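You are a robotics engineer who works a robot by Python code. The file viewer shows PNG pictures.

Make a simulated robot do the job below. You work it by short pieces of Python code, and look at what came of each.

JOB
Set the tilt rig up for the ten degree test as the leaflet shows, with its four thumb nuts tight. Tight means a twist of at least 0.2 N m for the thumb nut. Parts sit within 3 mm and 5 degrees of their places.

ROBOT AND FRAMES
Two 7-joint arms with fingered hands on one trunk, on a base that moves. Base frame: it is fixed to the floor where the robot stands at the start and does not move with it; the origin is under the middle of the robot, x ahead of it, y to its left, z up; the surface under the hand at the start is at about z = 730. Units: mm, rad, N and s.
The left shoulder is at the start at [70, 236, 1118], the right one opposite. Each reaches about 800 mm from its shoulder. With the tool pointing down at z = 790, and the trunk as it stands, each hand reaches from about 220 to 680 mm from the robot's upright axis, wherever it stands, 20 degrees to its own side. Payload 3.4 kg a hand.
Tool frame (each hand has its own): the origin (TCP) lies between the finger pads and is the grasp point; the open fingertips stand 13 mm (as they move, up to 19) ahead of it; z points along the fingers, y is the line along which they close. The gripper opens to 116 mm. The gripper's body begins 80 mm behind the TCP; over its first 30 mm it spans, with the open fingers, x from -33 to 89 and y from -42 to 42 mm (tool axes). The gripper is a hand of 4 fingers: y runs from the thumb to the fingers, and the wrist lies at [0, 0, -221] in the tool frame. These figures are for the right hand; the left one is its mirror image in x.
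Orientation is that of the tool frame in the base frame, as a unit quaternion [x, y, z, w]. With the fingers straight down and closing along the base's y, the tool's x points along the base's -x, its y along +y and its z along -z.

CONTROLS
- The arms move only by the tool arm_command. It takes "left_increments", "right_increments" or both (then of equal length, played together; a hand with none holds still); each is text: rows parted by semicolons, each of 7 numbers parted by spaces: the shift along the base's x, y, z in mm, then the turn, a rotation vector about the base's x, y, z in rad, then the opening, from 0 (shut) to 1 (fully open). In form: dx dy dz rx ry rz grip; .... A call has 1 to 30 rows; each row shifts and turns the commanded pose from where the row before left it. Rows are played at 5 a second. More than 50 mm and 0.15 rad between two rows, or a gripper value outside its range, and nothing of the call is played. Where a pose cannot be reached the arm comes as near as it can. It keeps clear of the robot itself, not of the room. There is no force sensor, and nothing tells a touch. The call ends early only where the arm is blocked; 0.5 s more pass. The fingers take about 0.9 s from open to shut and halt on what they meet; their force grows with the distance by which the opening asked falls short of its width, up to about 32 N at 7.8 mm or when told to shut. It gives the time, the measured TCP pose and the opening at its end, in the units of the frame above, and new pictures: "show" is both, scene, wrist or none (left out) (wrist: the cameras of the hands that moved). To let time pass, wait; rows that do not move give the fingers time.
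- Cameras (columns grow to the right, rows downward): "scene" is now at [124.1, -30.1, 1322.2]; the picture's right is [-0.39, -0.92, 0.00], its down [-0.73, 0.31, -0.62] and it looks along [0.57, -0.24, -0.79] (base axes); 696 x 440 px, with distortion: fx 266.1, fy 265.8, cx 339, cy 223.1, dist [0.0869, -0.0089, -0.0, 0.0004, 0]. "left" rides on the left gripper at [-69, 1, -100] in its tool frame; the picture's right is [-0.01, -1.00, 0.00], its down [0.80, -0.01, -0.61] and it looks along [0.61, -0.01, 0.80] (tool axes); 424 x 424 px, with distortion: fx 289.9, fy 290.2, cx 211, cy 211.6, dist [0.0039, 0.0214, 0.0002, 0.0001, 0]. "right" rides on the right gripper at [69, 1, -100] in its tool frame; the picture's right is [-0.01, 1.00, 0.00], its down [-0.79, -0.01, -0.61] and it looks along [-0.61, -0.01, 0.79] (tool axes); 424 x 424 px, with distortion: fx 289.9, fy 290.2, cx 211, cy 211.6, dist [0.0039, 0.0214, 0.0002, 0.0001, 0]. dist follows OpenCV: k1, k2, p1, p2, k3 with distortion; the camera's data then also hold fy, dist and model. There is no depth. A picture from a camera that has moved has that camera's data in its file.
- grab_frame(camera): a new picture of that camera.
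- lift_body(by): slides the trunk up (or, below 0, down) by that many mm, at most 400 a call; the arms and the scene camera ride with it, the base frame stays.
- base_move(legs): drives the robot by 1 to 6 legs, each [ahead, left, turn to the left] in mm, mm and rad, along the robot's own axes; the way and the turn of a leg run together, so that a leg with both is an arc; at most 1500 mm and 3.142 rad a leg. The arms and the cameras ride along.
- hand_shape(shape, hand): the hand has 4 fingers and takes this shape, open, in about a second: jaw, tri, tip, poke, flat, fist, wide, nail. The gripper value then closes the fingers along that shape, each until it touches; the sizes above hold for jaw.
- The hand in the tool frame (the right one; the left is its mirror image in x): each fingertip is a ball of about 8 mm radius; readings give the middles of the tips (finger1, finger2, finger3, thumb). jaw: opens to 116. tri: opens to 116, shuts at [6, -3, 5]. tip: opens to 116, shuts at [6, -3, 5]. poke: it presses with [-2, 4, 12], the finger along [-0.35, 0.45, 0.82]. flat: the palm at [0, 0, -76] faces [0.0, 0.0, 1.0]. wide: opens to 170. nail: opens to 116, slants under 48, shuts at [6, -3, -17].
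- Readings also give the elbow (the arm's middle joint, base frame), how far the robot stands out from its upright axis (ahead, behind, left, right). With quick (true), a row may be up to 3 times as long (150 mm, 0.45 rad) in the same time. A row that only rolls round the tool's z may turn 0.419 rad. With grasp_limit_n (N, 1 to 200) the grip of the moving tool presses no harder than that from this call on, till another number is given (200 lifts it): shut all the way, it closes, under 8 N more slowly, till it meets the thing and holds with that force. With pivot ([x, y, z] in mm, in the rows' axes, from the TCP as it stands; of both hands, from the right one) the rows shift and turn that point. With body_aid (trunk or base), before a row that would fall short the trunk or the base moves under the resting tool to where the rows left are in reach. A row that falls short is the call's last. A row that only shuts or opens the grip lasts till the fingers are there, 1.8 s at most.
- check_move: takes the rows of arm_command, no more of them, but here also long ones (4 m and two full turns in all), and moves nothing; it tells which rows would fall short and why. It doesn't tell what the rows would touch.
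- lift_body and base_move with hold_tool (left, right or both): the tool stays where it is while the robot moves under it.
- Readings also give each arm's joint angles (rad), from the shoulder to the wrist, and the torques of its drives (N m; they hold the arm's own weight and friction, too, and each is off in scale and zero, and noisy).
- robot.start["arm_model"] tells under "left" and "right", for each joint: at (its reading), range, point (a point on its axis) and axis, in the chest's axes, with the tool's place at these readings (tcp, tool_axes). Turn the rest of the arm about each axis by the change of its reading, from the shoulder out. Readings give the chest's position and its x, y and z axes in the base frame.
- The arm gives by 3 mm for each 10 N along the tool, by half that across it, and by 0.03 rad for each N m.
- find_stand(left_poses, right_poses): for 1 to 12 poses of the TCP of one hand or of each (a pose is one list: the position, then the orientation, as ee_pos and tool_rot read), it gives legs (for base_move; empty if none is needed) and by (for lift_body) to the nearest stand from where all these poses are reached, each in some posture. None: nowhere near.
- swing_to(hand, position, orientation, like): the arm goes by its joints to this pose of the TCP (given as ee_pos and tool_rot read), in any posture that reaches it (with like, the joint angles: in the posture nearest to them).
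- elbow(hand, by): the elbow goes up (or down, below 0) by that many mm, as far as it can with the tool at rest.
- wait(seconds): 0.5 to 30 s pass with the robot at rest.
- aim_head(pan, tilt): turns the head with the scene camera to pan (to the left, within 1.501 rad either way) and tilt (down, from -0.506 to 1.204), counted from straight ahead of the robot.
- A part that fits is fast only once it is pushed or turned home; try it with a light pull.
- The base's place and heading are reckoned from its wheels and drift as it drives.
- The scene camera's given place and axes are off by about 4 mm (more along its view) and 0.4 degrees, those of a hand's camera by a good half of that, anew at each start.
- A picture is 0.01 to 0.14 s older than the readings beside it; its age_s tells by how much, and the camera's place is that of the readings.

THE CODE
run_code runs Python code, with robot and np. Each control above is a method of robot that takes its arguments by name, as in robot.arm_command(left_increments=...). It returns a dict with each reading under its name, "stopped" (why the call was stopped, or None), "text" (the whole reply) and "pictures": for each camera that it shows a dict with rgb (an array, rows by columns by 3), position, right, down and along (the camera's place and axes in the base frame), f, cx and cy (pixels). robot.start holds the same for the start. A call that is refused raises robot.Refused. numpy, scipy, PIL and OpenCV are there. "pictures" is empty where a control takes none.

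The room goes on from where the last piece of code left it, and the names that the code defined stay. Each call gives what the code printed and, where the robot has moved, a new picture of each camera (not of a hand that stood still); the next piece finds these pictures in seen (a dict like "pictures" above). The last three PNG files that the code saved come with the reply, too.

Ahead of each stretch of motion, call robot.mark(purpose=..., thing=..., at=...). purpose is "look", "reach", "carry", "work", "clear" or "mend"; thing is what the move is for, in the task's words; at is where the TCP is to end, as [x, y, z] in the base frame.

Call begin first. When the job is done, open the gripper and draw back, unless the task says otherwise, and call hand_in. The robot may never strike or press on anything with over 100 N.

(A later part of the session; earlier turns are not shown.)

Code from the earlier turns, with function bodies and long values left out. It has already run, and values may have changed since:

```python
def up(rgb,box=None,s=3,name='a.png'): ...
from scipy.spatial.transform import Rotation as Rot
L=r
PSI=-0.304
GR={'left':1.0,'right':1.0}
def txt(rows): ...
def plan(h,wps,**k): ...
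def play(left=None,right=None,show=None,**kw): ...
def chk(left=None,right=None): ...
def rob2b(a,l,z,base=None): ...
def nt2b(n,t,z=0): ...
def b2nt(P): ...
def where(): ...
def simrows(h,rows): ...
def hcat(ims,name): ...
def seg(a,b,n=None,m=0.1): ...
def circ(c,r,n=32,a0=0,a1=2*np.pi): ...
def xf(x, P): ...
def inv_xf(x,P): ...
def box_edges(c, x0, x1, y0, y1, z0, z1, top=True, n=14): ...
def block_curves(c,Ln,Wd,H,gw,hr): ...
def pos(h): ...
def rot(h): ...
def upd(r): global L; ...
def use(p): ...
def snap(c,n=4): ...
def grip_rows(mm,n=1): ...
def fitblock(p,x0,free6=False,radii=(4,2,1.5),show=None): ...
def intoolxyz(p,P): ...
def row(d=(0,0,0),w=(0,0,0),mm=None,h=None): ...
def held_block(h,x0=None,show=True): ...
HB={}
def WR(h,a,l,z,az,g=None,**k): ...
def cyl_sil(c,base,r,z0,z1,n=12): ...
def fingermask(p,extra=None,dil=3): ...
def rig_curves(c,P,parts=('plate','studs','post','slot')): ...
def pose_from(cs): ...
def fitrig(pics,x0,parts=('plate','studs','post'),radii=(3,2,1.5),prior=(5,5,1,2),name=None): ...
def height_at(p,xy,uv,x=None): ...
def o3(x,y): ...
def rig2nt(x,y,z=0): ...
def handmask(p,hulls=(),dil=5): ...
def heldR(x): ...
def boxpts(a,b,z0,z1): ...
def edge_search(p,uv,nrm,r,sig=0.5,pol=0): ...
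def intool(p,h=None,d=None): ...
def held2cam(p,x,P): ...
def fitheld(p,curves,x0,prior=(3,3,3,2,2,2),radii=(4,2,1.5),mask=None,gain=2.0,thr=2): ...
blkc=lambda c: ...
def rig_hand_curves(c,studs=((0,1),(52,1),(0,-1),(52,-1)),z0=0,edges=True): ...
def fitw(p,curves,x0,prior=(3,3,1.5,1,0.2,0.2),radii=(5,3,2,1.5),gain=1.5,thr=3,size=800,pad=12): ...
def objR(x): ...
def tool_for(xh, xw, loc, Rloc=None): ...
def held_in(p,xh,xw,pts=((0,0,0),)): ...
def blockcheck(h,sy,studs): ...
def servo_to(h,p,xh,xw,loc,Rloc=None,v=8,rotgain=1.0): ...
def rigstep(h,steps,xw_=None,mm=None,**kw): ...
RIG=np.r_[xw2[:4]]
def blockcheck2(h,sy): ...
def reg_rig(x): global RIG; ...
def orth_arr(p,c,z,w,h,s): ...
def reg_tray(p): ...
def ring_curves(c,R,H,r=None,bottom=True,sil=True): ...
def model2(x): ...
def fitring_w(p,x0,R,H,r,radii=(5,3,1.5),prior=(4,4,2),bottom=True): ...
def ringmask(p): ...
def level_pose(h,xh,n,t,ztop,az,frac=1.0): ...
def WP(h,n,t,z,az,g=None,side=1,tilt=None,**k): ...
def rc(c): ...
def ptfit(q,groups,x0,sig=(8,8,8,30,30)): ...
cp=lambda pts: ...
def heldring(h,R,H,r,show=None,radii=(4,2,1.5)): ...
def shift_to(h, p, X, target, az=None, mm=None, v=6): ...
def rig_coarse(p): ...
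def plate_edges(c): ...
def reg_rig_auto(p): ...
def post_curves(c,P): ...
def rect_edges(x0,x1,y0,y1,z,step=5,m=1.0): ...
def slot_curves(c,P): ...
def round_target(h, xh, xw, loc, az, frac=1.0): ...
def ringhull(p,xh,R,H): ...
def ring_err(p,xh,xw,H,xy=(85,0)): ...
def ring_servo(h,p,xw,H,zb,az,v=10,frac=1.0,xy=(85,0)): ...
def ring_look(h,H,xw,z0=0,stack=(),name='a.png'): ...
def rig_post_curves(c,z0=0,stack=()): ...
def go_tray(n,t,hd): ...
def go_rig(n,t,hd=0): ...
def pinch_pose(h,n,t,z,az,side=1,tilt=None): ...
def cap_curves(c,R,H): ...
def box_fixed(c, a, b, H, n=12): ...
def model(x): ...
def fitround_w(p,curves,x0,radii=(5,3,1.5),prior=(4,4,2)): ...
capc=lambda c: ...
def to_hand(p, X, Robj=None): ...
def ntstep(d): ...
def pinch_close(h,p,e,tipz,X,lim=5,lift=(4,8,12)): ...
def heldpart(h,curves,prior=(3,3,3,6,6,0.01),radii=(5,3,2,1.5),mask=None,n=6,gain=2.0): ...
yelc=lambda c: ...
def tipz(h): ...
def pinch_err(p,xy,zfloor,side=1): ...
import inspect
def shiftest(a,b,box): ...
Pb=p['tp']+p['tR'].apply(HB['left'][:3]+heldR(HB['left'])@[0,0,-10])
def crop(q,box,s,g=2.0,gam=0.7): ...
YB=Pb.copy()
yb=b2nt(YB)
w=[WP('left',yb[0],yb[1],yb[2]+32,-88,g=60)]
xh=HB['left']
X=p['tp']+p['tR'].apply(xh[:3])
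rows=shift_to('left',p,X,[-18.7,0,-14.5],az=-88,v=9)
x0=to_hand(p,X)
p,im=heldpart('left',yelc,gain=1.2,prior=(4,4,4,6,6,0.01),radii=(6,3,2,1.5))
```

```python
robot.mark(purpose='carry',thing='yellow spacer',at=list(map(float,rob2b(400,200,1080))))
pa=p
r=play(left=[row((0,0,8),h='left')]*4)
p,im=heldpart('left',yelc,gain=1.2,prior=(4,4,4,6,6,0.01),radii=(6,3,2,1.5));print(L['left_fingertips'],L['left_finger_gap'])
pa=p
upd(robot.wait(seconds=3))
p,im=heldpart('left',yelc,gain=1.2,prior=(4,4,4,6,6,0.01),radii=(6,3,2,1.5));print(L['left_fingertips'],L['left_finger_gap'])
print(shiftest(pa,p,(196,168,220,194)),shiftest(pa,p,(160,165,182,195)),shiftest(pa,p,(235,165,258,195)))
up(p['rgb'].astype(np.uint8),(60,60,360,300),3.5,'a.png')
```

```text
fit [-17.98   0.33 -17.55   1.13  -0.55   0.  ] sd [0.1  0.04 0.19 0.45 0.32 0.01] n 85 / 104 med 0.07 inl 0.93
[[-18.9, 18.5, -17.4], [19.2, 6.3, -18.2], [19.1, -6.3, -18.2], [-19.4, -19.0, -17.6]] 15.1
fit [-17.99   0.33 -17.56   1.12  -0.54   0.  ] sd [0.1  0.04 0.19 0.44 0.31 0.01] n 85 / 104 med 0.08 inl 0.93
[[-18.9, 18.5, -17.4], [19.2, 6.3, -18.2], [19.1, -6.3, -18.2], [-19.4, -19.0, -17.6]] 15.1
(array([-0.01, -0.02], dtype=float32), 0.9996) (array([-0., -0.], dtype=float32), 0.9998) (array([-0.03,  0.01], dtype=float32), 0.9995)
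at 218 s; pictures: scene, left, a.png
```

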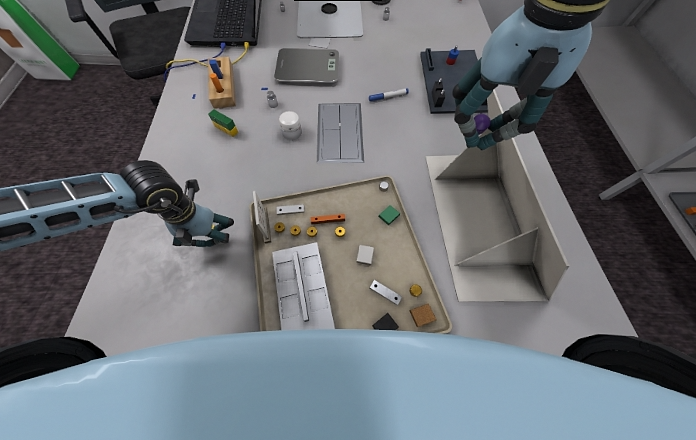

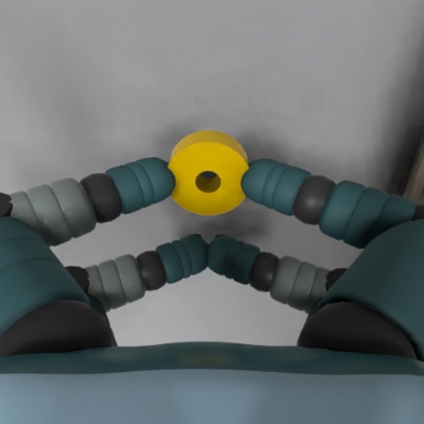

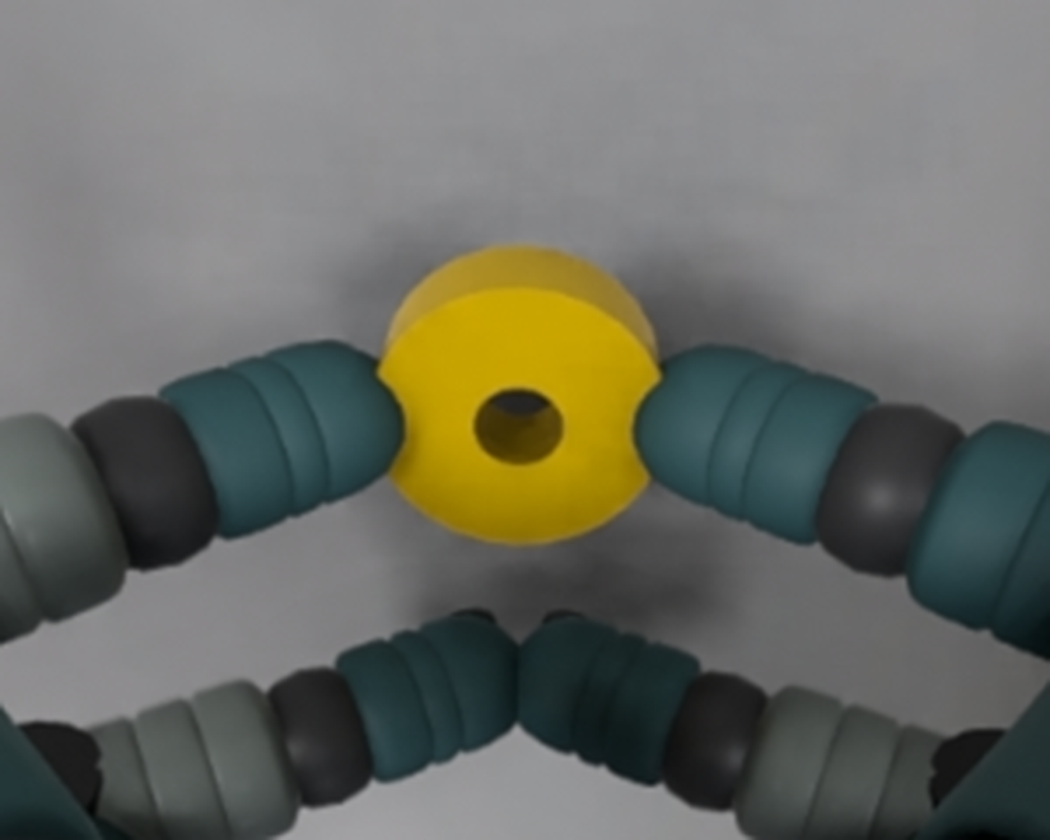

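```python
rows=plan('left',[dict(p=pos('left')+[0,0,110]),WR('left',400,200,1060,0)]);chk(left=rows)
r=play(left=rows)
p,im=heldpart('left',yelc,gain=1.0)
assert abs(HB['left'][2]+17.6)<0.8
robot.mark(purpose='carry',thing='yellow spacer and purple cap',at=list(map(float,nt2b(510,-352,900))))
ps=go_rig(110,-330);im=reg_rig_auto(ps);hcat([im],'a.png')
p,im=heldpart('left',yelc,gain=1.0);p,im=heldpart('right',capc,gain=1.0)
```

```text
left every row is in reach
left fingertips at the last pose, as now bent (base frame): [[1091.0, -150.0, 1077.0], [1095.0, -110.0, 1077.0], [1084.0, -106.0, 1077.0], [1057.0, -135.0, 1077.0]]
fit [-18.2    0.3  -17.59   0.78  -0.1    0.  ] sd [0.1  0.04 0.19 0.44 0.32 0.01] n 85 / 104 med 0.08 inl 0.94
fit [ 517.95 -226.65  741.48  -91.41    0.      0.  ] sd [0.17 0.16 0.26 0.09 0.01 0.01] n 168 / 172 med 0.12 inl 0.96
reg PSI -0.357 ORG [-62.12  31.4    0.  ] res [0. 0. 0.]
robot [ 153.68 -326.7     3.09]
fit [-18.5   -0.24 -17.54  -2.92   0.07   0.  ] sd [0.09 0.04 0.18 0.44 0.32 0.01] n 83 / 104 med 0.08 inl 0.96
fit [21.1   0.52 14.3   0.52 18.6  -0.03] sd [0.21 0.1  0.33 1.25 0.94 0.01] n 58 / 80 med 0.04 inl 1.0
at 231 s; pictures: scene, right, left, a.png
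```

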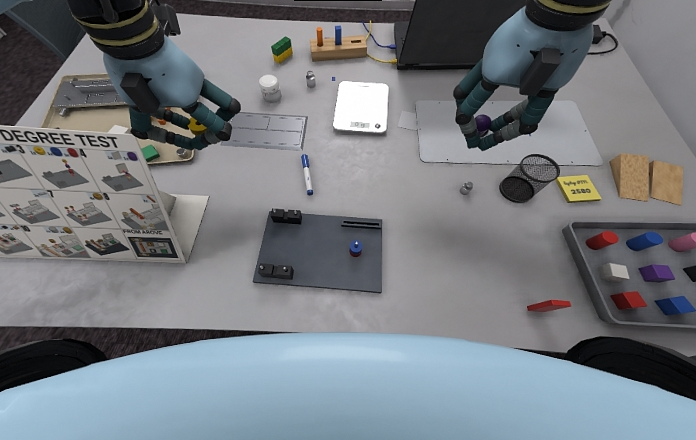

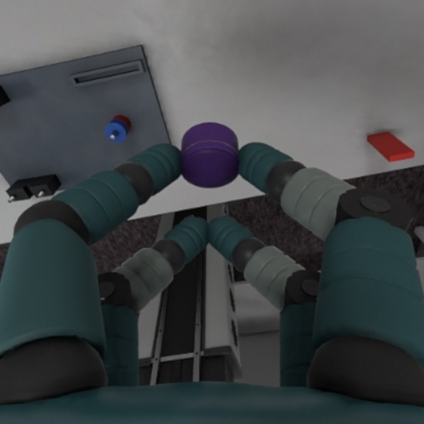

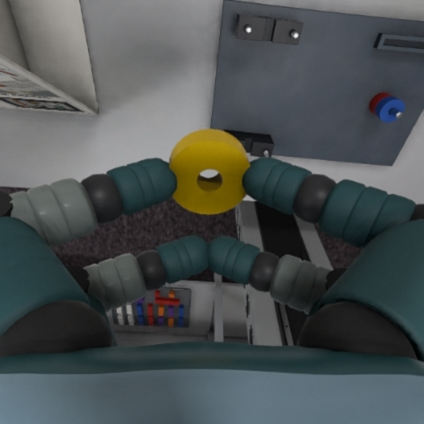

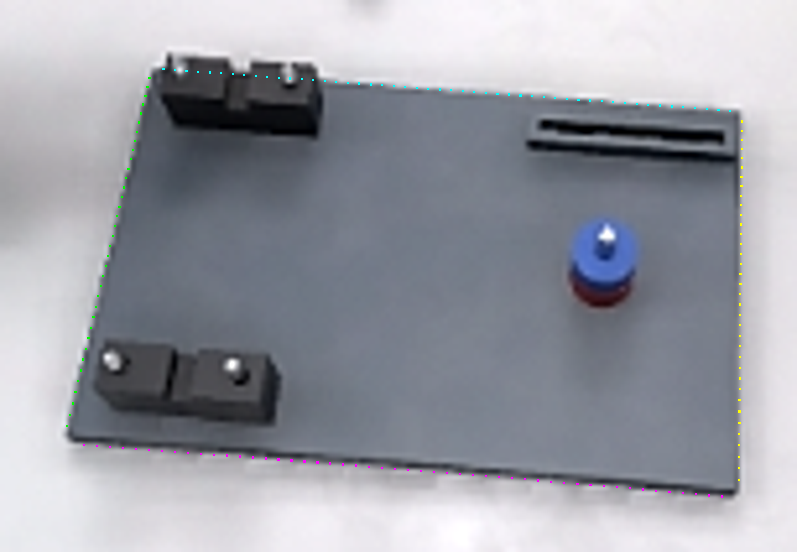

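```python
def rigw(): 
    # rig frame in the base frame, from the registration
    return np.r_[nt2b(*RIG[:3]),RIG[3]+np.degrees(PSI),0,0]
xw=rigw();print(xw)
for az in (0,-15,-30,-45):
    pt,Rt=round_target('left',HB['left'],xw,[85,0,52+14+10],az)
    rows=plan('left',[dict(p=pt+[0,0,60],R=Rt),dict(p=pt,R=Rt,v=25)]);print(az,end=' ');o=simrows('left',rows)
    rows=plan('left',[dict(p=pt+[0,0,60],R=Rt),dict(p=pt-[0,0,32],R=Rt,v=25)]);o=simrows('left',rows)
print(b2nt(pos('right')),b2nt(np.array(L['right_elbow'])))
```

```text
[ 322.29 -396.86  741.3  -112.59    0.      0.  ]
0 left rows 16 err 0.0/0.000 clr 140 q [ 1.02 -0.38 -1.93  1.75 -2.12  1.49  0.6 ] elb [ 422. -201. 1046.]
left rows 17 err 0.0/0.000 clr 141 q [ 1.02 -0.39 -2.02  1.68 -2.13  1.39  0.61] elb [ 419. -204. 1045.]
-15 left rows 16 err 0.0/0.000 clr 140 q [ 1.14 -0.4  -1.97  1.77 -2.02  1.4   0.39] elb [ 434. -206. 1072.]
left rows 17 err 0.0/0.000 clr 141 q [ 1.03 -0.37 -2.02  1.7  -2.12  1.38  0.34] elb [ 422. -200. 1045.]
-30 left rows 15 err 0.0/0.000 clr 141 q [ 1.17 -0.39 -1.98  1.78 -1.99  1.37  0.13] elb [ 438. -203. 1078.]
left rows 17 err 0.0/0.000 clr 140 q [ 1.13 -0.4  -2.05  1.71 -2.03  1.3   0.11] elb [ 432. -205. 1067.]
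-45 left rows 15 err 0.0/0.000 clr 141 q [ 1.18 -0.38 -1.97  1.78 -1.97  1.37 -0.15] elb [ 440. -199. 1079.]
left rows 17 err 0.0/0.000 clr 140 q [ 1.13 -0.38 -2.05  1.71 -2.02  1.3  -0.17] elb [ 434. -201. 1067.]
[ 562.28 -505.74 1082.12] [ 411.14 -760.58 1232.2 ]
at 231 s; pictures: none, as the robot has not moved
```

```python
AZ=-10
pt,Rt=round_target('left',HB['left'],xw,[85,0,52+12+10],AZ)
rows=plan('left',[dict(p=pt+[0,0,50],R=Rt),dict(p=pt,R=Rt,v=22)]);chk(left=rows)
robot.mark(purpose='carry',thing='yellow spacer',at=list(map(float,pt-[0,0,29])))
r=play(left=rows)
STK=[(-0.2,-0.5),(0,0)]
p,xw,e=ring_look('left',10,xw,35,STK)
up(p['rgb'].astype(np.uint8),None,2.2,'b.png')
```

```text
left left hand would fall short: row 11, 12, 13, 14 (row 11: the arm would meet the robot's body; short by 23.0 mm and 0.017 rad; no clear posture reaches the last pose from here; it does with the base -100.0 mm ahead and 0.0 to the left; it does with the tool turned by [0.14, 0.227, -0.017] rad about the base axes; with body_aid the robot looks for a place from which the rows are in reach)
left fingertips at the last pose, as now bent (base frame): [[53.0, -499.0, 815.0], [14.0, -491.0, 816.0], [8.0, -502.0, 816.0], [33.0, -533.0, 816.0]]
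fit [-18.68   0.09 -17.23   0.03   0.18   0.  ] sd [0.13 0.04 0.24 0.53 0.39 0.01] n 70 / 104 med 0.08 inl 0.97
fit [ 323.21 -395.87  740.94 -111.73   -0.03    0.01] sd [0.27 0.21 0.42 0.14 0.14 0.12] n 75 / 308 med 0.69 inl 0.47
bottom err [-83.1   22.46 155.29] lean [-2.2 -0.4]
at 234 s; pictures: scene, left, a.png, b.png
```

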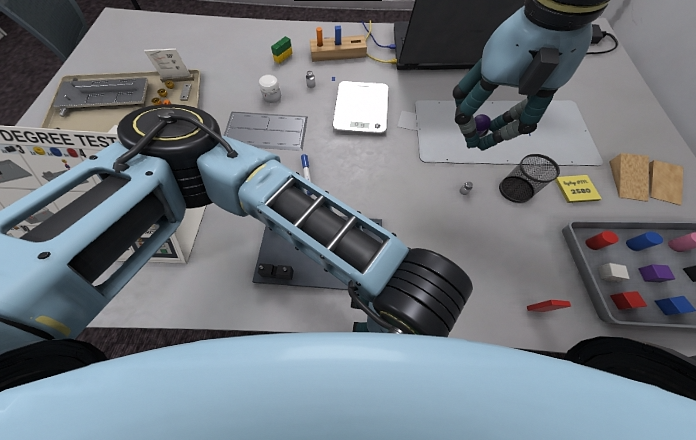

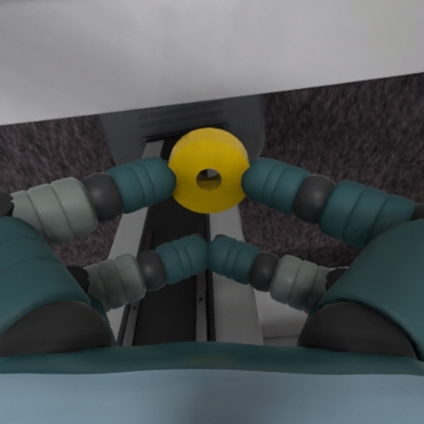

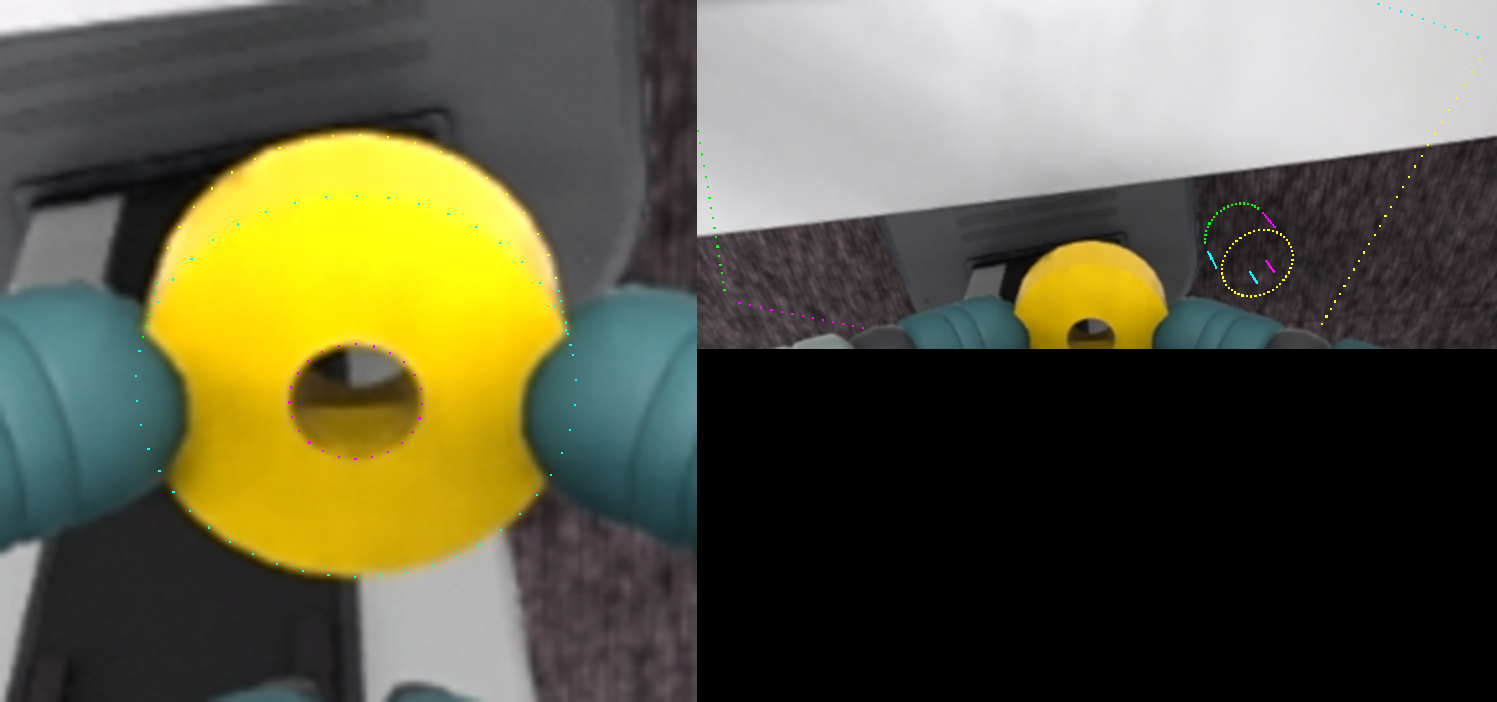

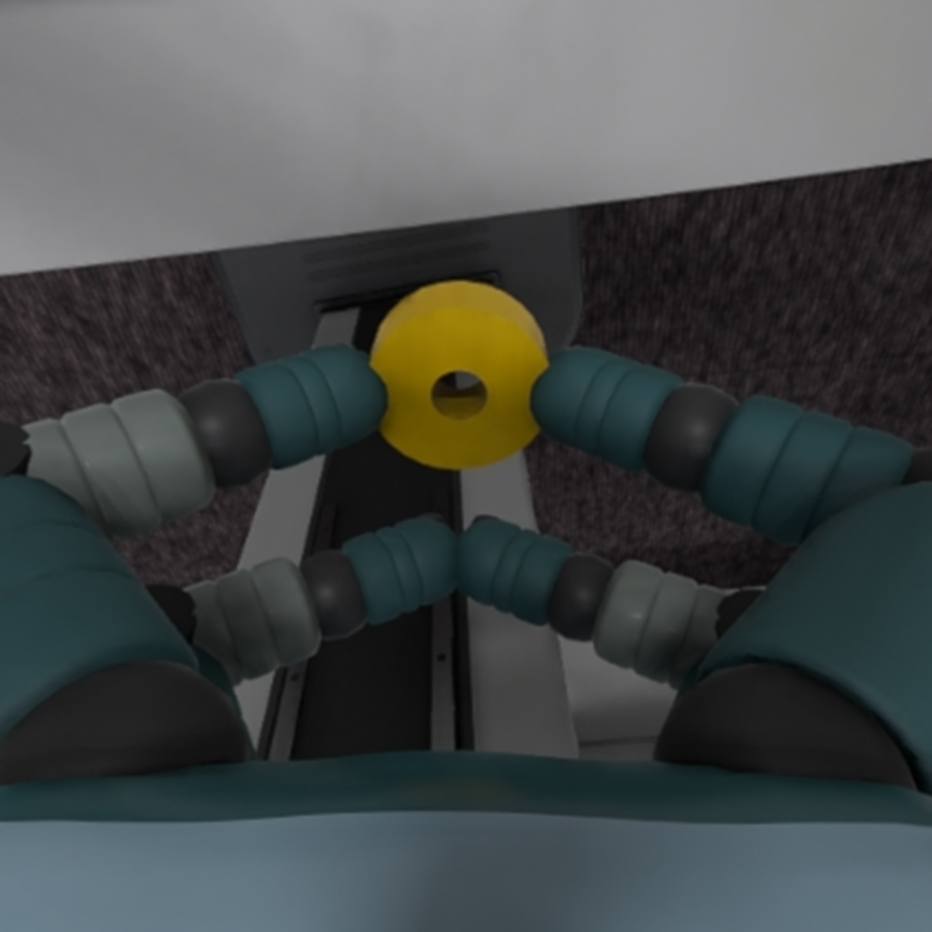

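```python
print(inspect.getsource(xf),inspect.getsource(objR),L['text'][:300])
def okrows(left=None,right=None):
    for h,rows in (('left',left),('right',right)):
        if not rows: continue
        k=int(np.ceil(len(rows)/30));rr=[]
        for i in range(0,len(rows),k):
            s=rows[i:i+k];R=Rot.identity()
            for x in s:R=Rot.from_rotvec(x[3:6])*R
            rr.append(np.r_[sum(x[:3] for x in s),R.as_rotvec(),s[-1][6]])
        t=robot.check_move(**{h+'_increments':txt(rr)})['text']
        if 'every row is in reach' not in t: raise RuntimeError(h+' '+t[:600])
def go(left=None,right=None,**kw):
    okrows(left,right);return play(left=left,right=right,**kw)
xw=np.r_[RIG,0,0]
pt,Rt=round_target('left',HB['left'],xw,[85,0,52+12+10],AZ);print(b2nt(pt),b2nt(pos('left')),where())
rows=plan('left',[dict(p=pt+[0,0,40],R=Rt),dict(p=pt,R=Rt,v=22)]);chk(left=rows);o=simrows('left',rows)
```

```text
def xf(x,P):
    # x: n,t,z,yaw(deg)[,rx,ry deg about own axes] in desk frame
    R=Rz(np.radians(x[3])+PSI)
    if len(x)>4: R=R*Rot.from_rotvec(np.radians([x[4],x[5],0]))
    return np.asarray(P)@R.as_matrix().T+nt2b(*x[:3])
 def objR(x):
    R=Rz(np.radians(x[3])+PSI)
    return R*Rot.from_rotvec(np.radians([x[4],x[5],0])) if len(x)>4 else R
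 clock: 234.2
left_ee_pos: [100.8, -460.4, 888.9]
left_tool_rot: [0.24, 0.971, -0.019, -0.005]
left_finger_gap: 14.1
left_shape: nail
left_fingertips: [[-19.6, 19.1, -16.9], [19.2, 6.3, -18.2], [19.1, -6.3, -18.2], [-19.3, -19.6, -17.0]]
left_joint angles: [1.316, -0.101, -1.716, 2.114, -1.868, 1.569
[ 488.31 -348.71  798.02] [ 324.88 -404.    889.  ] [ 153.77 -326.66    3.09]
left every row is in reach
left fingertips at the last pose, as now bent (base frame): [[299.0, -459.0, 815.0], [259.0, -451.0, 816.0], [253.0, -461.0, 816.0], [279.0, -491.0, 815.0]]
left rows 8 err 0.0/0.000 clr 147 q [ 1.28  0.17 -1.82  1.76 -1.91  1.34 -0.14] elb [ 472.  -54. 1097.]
at 234 s; pictures: scene
```

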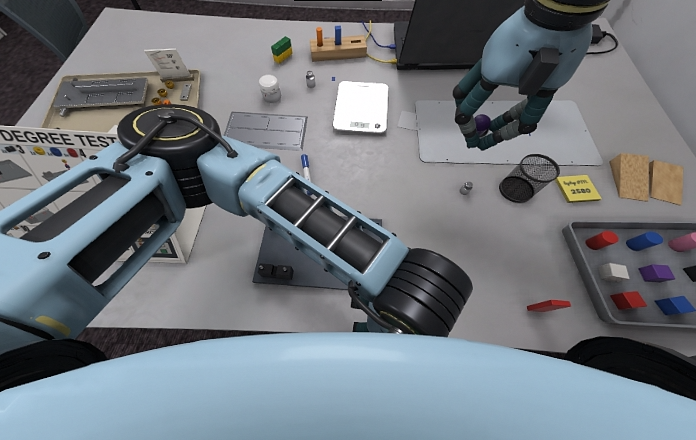

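```python
robot.mark(purpose='carry',thing='yellow spacer',at=list(map(float,pt-[0,0,29])))
r=go(left=rows)
p,xw,e=ring_look('left',10,xw,35,STK)
up(p['rgb'].astype(np.uint8),None,2.2,'b.png')
```

```text
fit [-18.74   0.04 -17.33   0.29   0.42   0.  ] sd [0.14 0.04 0.29 0.65 0.56 0.01] n 55 / 104 med 0.06 inl 0.96
fit [ 510.45 -266.06  740.84  -92.31    0.14   -0.04] sd [0.22 0.05 0.42 0.15 0.12 0.12] n 77 / 308 med 0.15 inl 0.94
bottom err [ 0.06 -0.38 63.55] lean [-0.3  0.5]
at 236 s; pictures: scene, left, a.png, b.png
```

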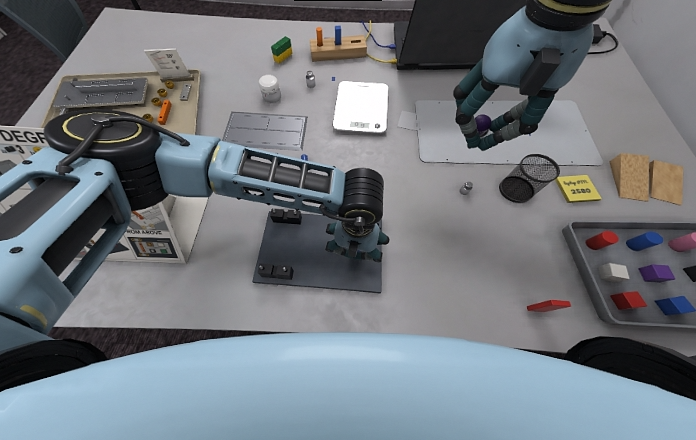

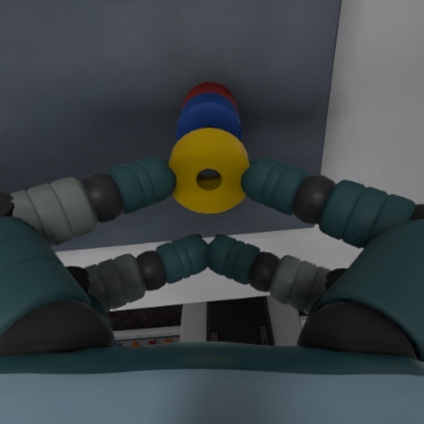

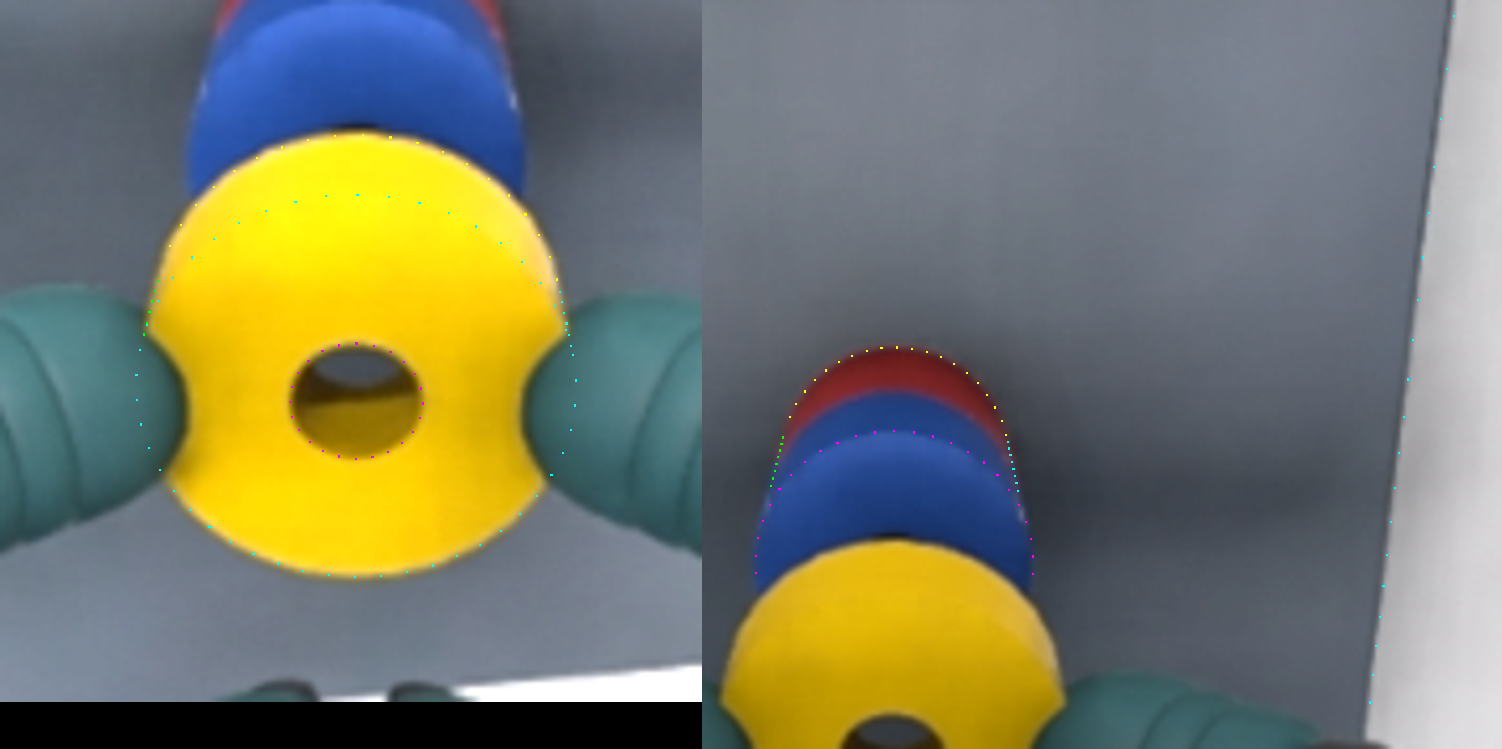

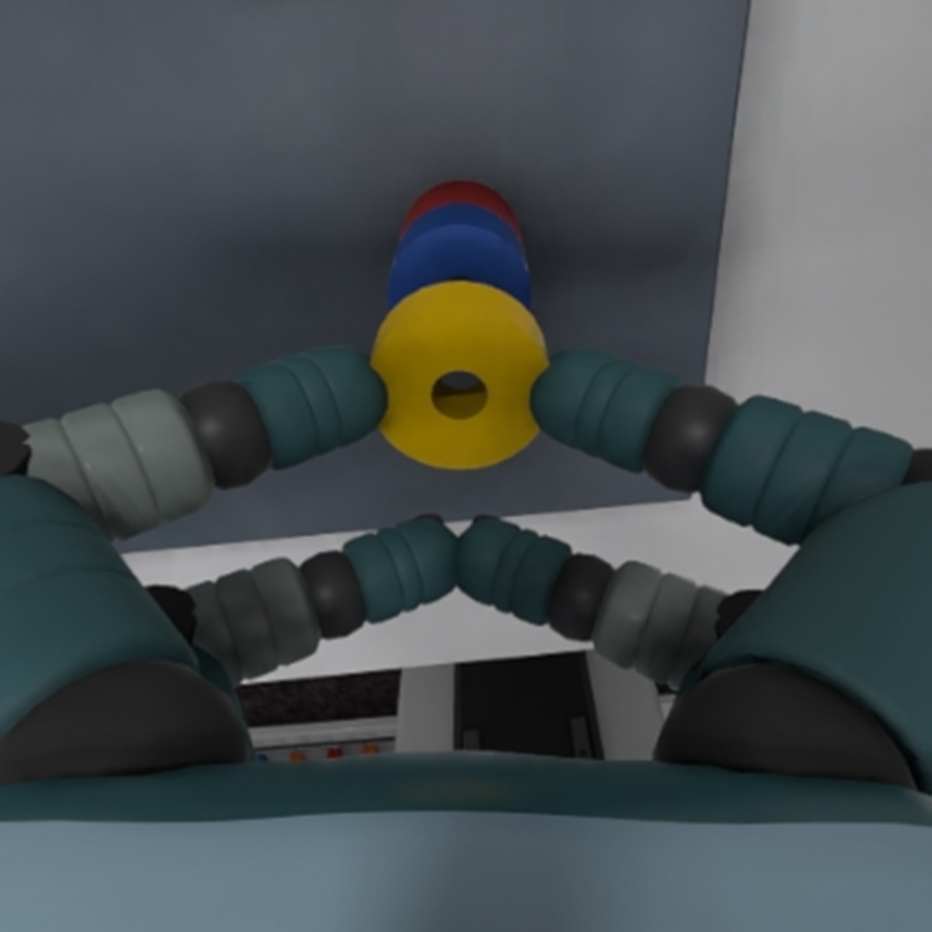

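```python
r=ring_servo('left',p,xw,10,55,AZ,v=6)
p,xw,e=ring_look('left',10,xw,35,STK)
```

```text
fit [-18.73   0.04 -17.32   0.05   0.29   0.  ] sd [0.13 0.04 0.28 0.56 0.44 0.01] n 61 / 104 med 0.07 inl 0.95
fit [ 510.25 -266.14  741.17  -92.22    0.19   -0.13] sd [0.23 0.05 0.42 0.15 0.13 0.12] n 67 / 308 med 0.13 inl 0.94
bottom err [ 1.12  0.12 55.1 ] lean [ 0.1 -0.3]
at 237 s; pictures: scene, left, a.png
```

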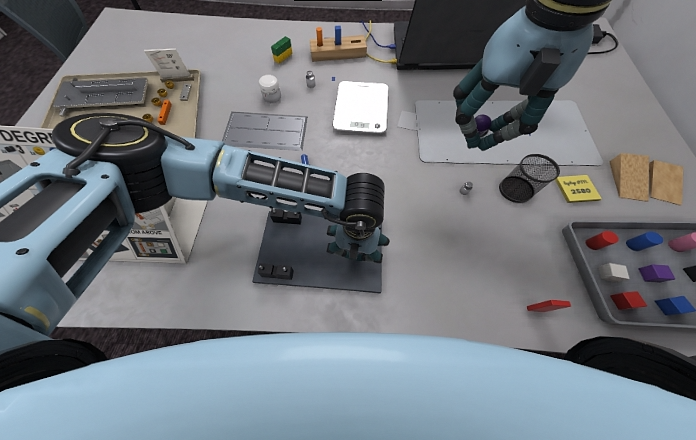

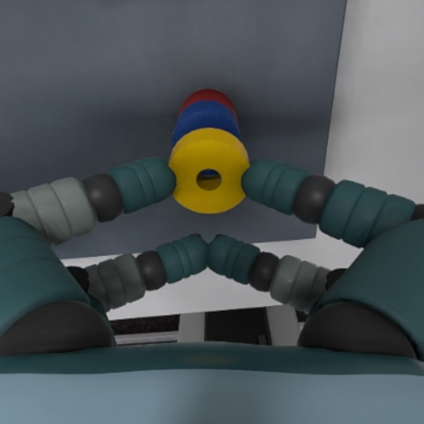

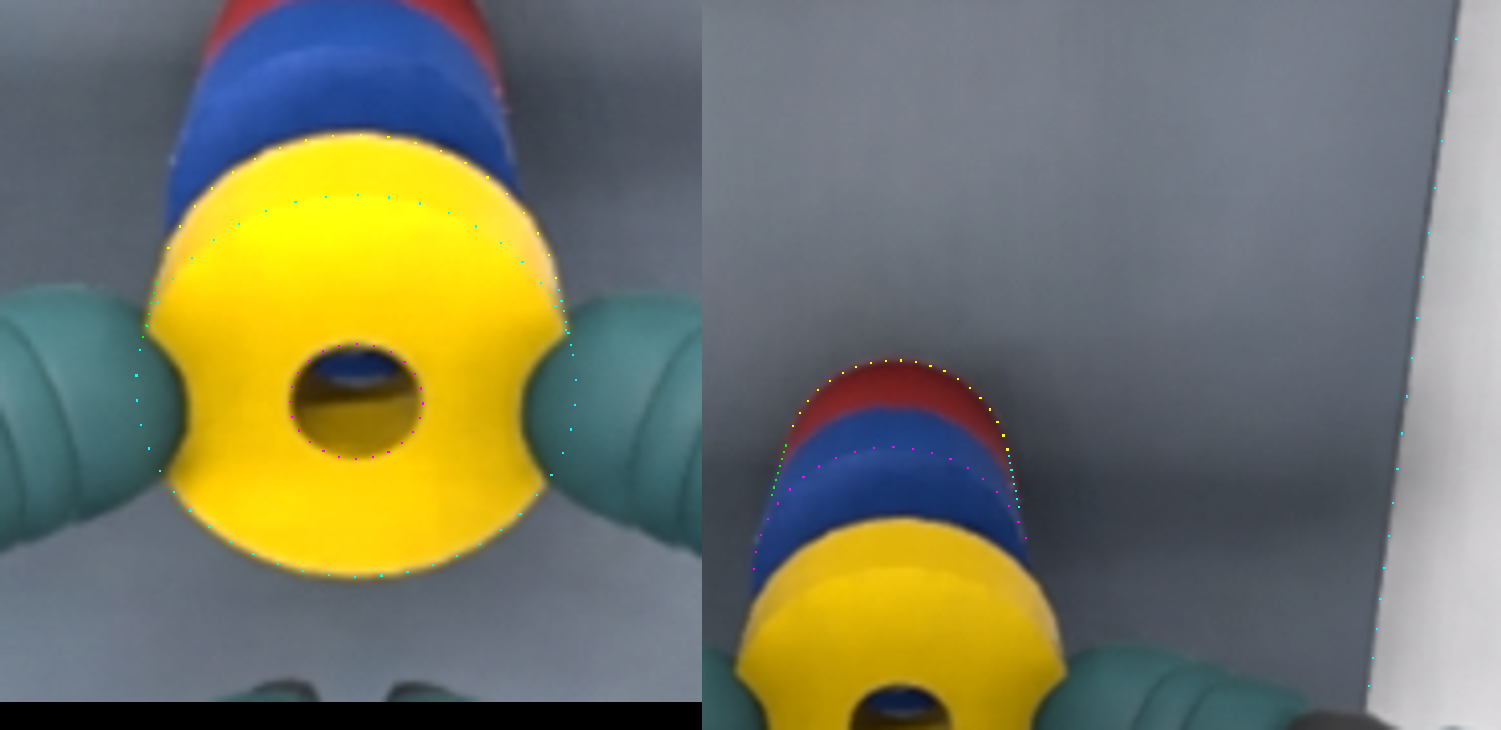

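```python
r=rigstep('left',[(-e[0],-e[1],-1),(0,0,-3),(0,0,-3.5),(0,0,-3.5)])
p,xw,e=ring_look('left',10,xw,35,STK)
```

```text
fit [-18.73   0.05 -17.3    0.05   0.31   0.  ] sd [0.13 0.04 0.29 0.56 0.44 0.01] n 63 / 104 med 0.07 inl 0.95
fit [ 509.69 -266.    740.92  -92.11    0.39   -0.14] sd [0.23 0.05 0.4  0.15 0.12 0.13] n 67 / 308 med 0.15 inl 0.97
bottom err [ 0.28 -0.03 43.92] lean [ 0.2 -0.1]
at 239 s; pictures: scene, left, a.png
```

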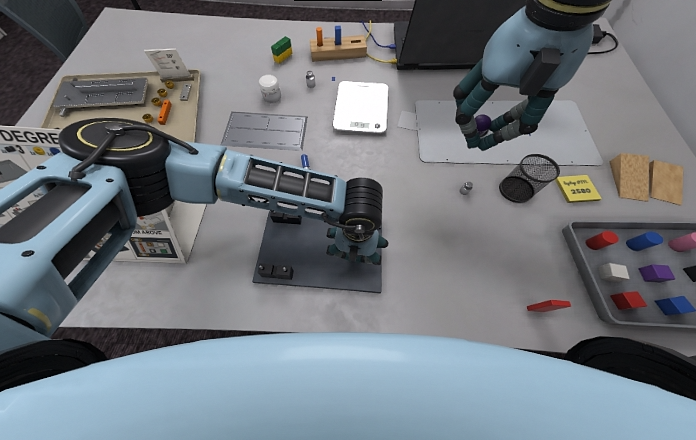

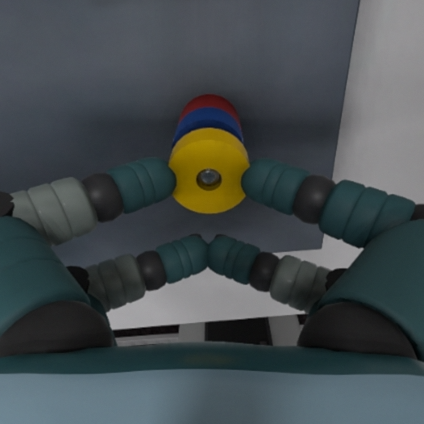

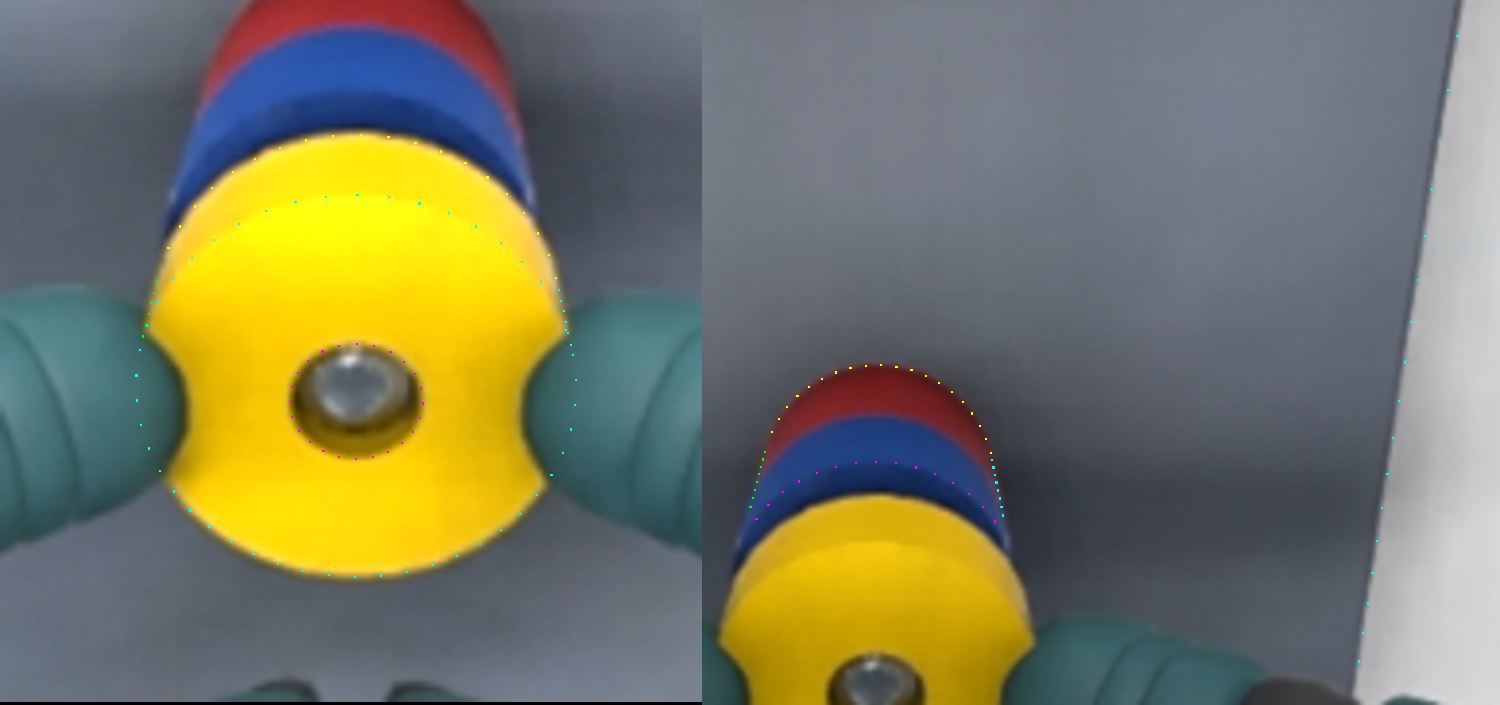

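```python
r=rigstep('left',[(-e[0],-e[1],-4),(0,0,-3.5),(0,0,-1.8)])
robot.mark(purpose='clear',thing='yellow spacer',at=list(map(float,rob2b(400,200,1060))))
r=play(left=[row(mm=42),row(mm=42),row(mm=42),row((0,0,8),mm=42),row((0,0,16),mm=42)])
p=snap('left',6);handmask(p,dil=3)
STK=[(-0.2,-0.5),(0,0),(0,0)]
xw,im=fitw(p,lambda c:rig_post_curves(c,45,STK),xw,prior=(3,3,1.2,0.5,0.15,0.15));hcat([im],'a.png')
```

```text
fit [ 510.99 -266.11  741.04  -92.1     0.46   -0.12] sd [0.23 0.04 0.23 0.15 0.06 0.07] n 113 / 284 med 0.11 inl 0.95
at 242 s; pictures: scene, left, a.png
```

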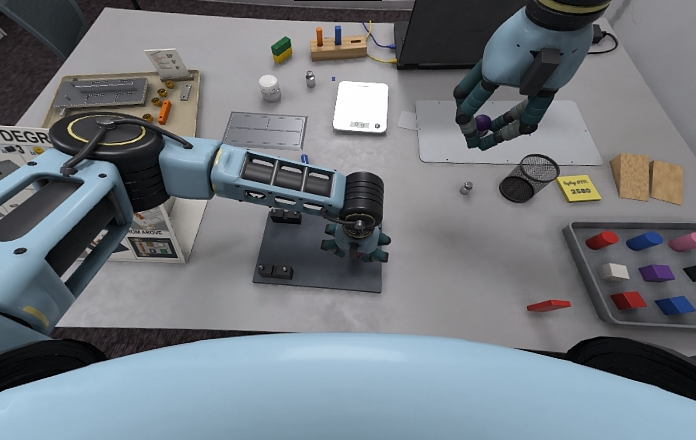

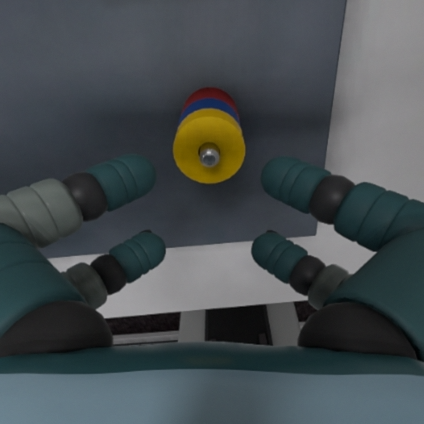

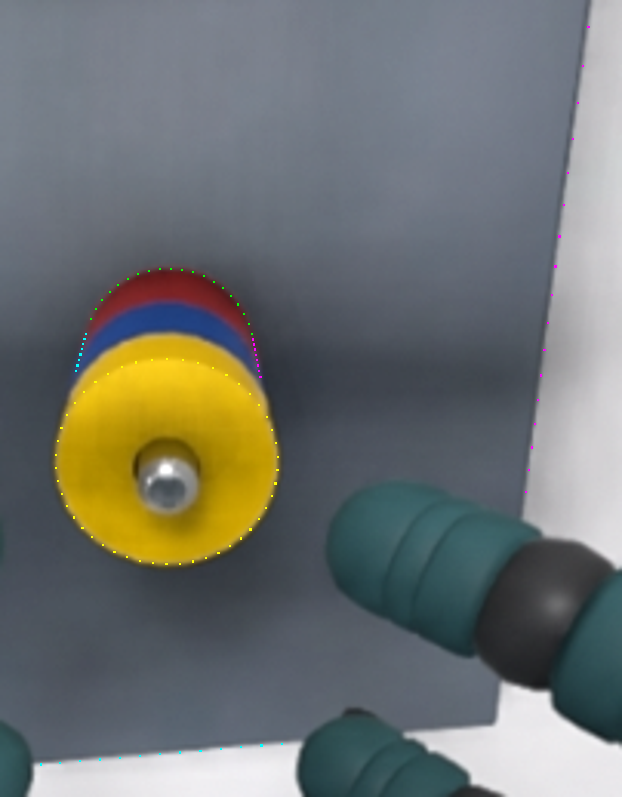

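```python
AZ=5
pt,Rt=round_target('right',HB['right'],xw,[85,0,52+14],AZ)
rl=plan('left',[dict(p=pos('left')+[0,0,50]),WR('left',400,200,1060,0)])
rr=[row(h='right')]*3+plan('right',[dict(p=pt+[0,0,55],R=Rt),dict(p=pt,R=Rt,v=22)])
print(len(rl),len(rr));o=simrows('right',rr)
okrows(left=rl)
robot.mark(purpose='carry',thing='purple cap',at=list(map(float,pt-[0,0,21])))
chk(right=rr)
```

```text
11 13
right rows 13 err 0.0/0.000 clr 345 q [ 1.37  0.41 -1.79  1.75 -1.5   1.4  -0.28] elb [ 497. -629. 1122.]
right right hand would fall short: row 7, 8, 9, 10, 11 (row 7: the arm would meet the other arm; short by 10.0 mm and 0.017 rad; the last pose is in reach with the trunk moved by -250.0 mm; with body_aid the robot looks for a place from which the rows are in reach)
right fingertips at the last pose, as now bent (base frame): [[286.0, -491.0, 817.0], [254.0, -470.0, 829.0], [257.0, -457.0, 829.0], [295.0, -456.0, 817.0]]
at 242 s; pictures: scene
```

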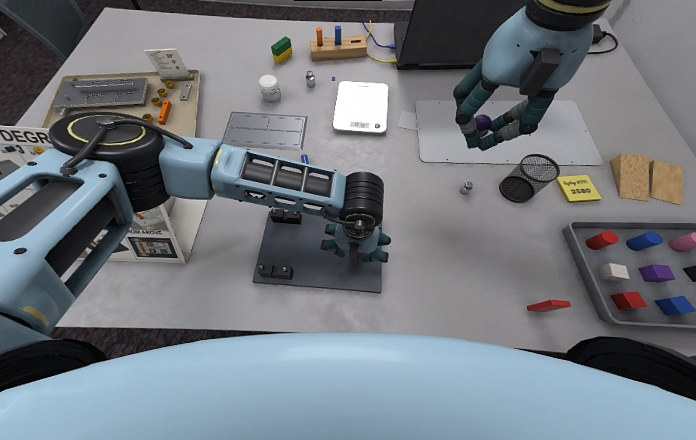

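```python
def okrows(left=None,right=None):
    n=max(len(left or []),len(right or []));k=int(np.ceil(n/30));a={}
    for h,rows in (('left',left),('right',right)):
        if not rows: continue
        rows=list(rows)+[np.r_[np.zeros(6),rows[-1][6]]]*(n-len(rows));rr=[]
        for i in range(0,n,k):
            s=rows[i:i+k];R=Rot.identity()
            for x in s:R=Rot.from_rotvec(x[3:6])*R
            rr.append(np.r_[sum(x[:3] for x in s),R.as_rotvec(),s[-1][6]])
        a[h+'_increments']=txt(rr)
    t=robot.check_move(**a)['text']
    if 'every row is in reach' not in t or 'short' in t: raise RuntimeError(t[:700])
rr=[row(h='right')]+rr
r=go(left=rl,right=rr)
def cap_look(xw):
    p,im=heldpart('right',capc,gain=1.5);xh=HB['right']
    handmask(p,[held2cam(p,xh,np.vstack([circ([0,0,0],12),circ([0,0,15],12)]))],dil=3)
    x,im2=fitw(p,lambda c:rig_post_curves(c,45,STK),xw,prior=(3,3,1.2,0.5,0.15,0.15));hcat([im,im2],'a.png')
    P,_=held_in(p,xh,x,[(0,0,0),(0,0,10)]);e=P[0]-[85,0,0];print('bottom err',e.round(2),'lean',np.degrees((P[1]-P[0])[:2]/10).round(1));return p,x,e
p,xw,e=cap_look(xw)
```

```text
fit [21.1   0.37 14.51 -0.62 18.18 -0.03] sd [0.26 0.13 0.39 1.51 1.11 0.01] n 57 / 80 med 0.06 inl 0.95
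fit [ 509.62 -265.83  741.93  -91.98    0.37   -0.07] sd [0.26 0.06 0.26 0.14 0.12 0.07] n 92 / 284 med 0.12 inl 0.93
bottom err [-0.09 -0.1  64.2 ] lean [-1.4 -0.2]
at 246 s; pictures: scene, right, left, a.png
```

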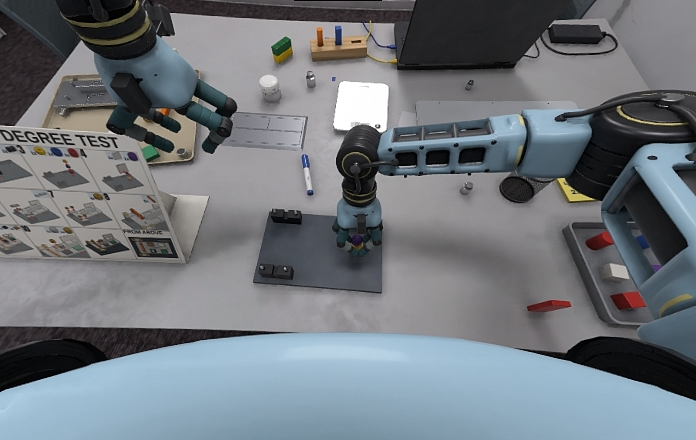

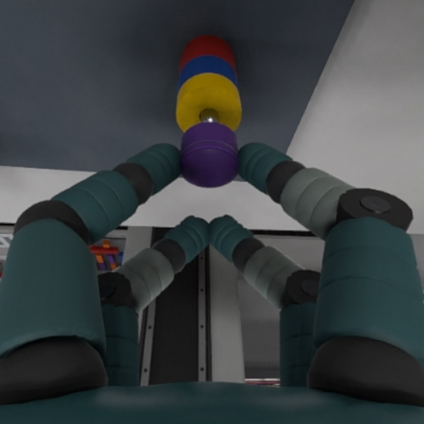

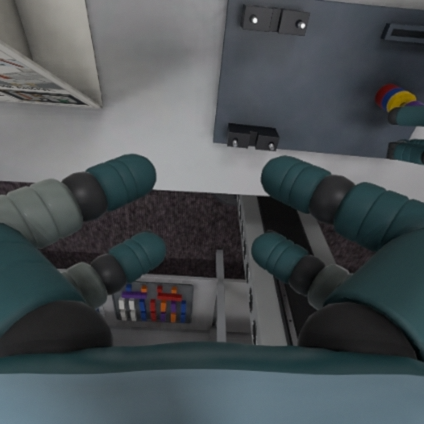

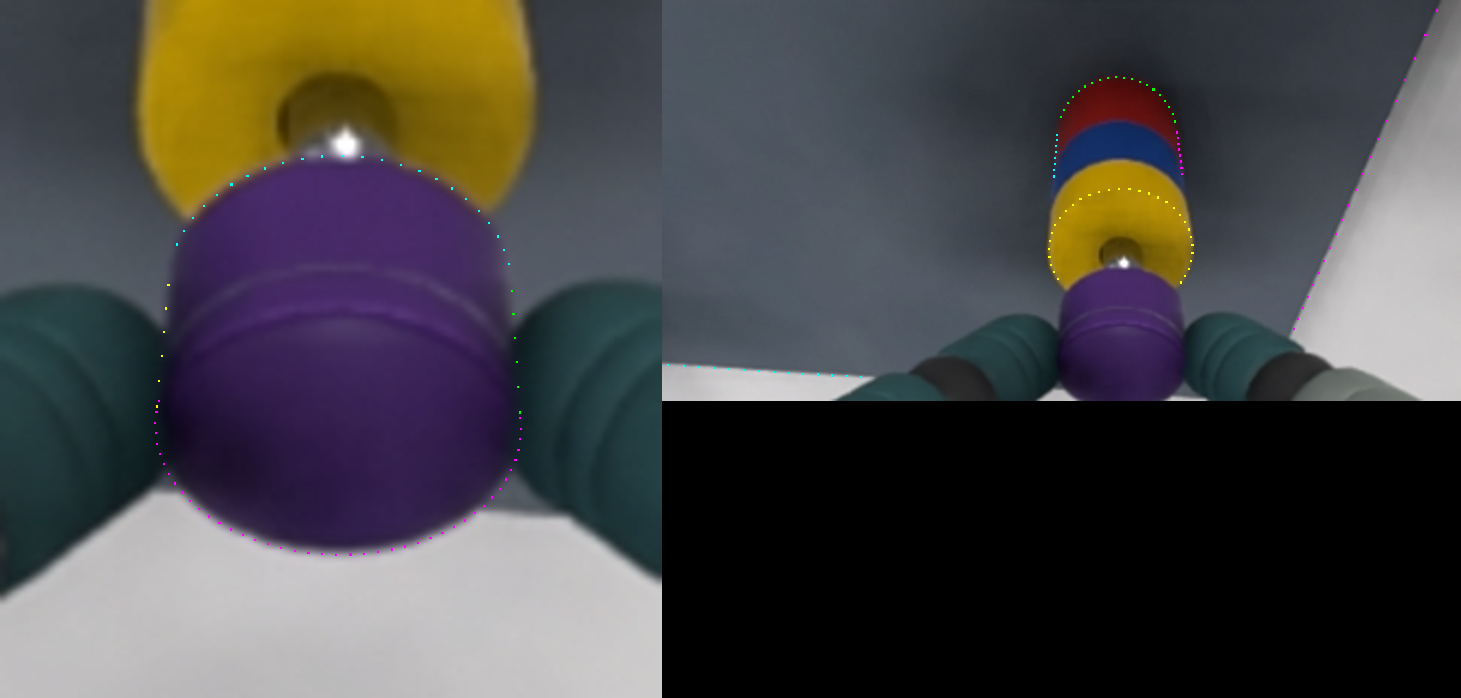

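```python
r=rigstep('right',[(-e[0],-e[1],-5),(0,0,55-e[2]+5)])
p,xw,e=cap_look(xw)
```

```text
fit [20.63  0.22 15.32  1.1  15.63 -0.03] sd [0.24 0.14 0.35 1.6  1.27 0.01] n 56 / 80 med 0.12 inl 0.88
fit [ 508.76 -265.27  742.02  -91.98    0.43   -0.01] sd [0.27 0.05 0.25 0.15 0.1  0.07] n 92 / 284 med 0.12 inl 0.95
bottom err [ 0.71 -0.29 55.05] lean [-0.1  2.6]
at 247 s; pictures: scene, right, a.png
```

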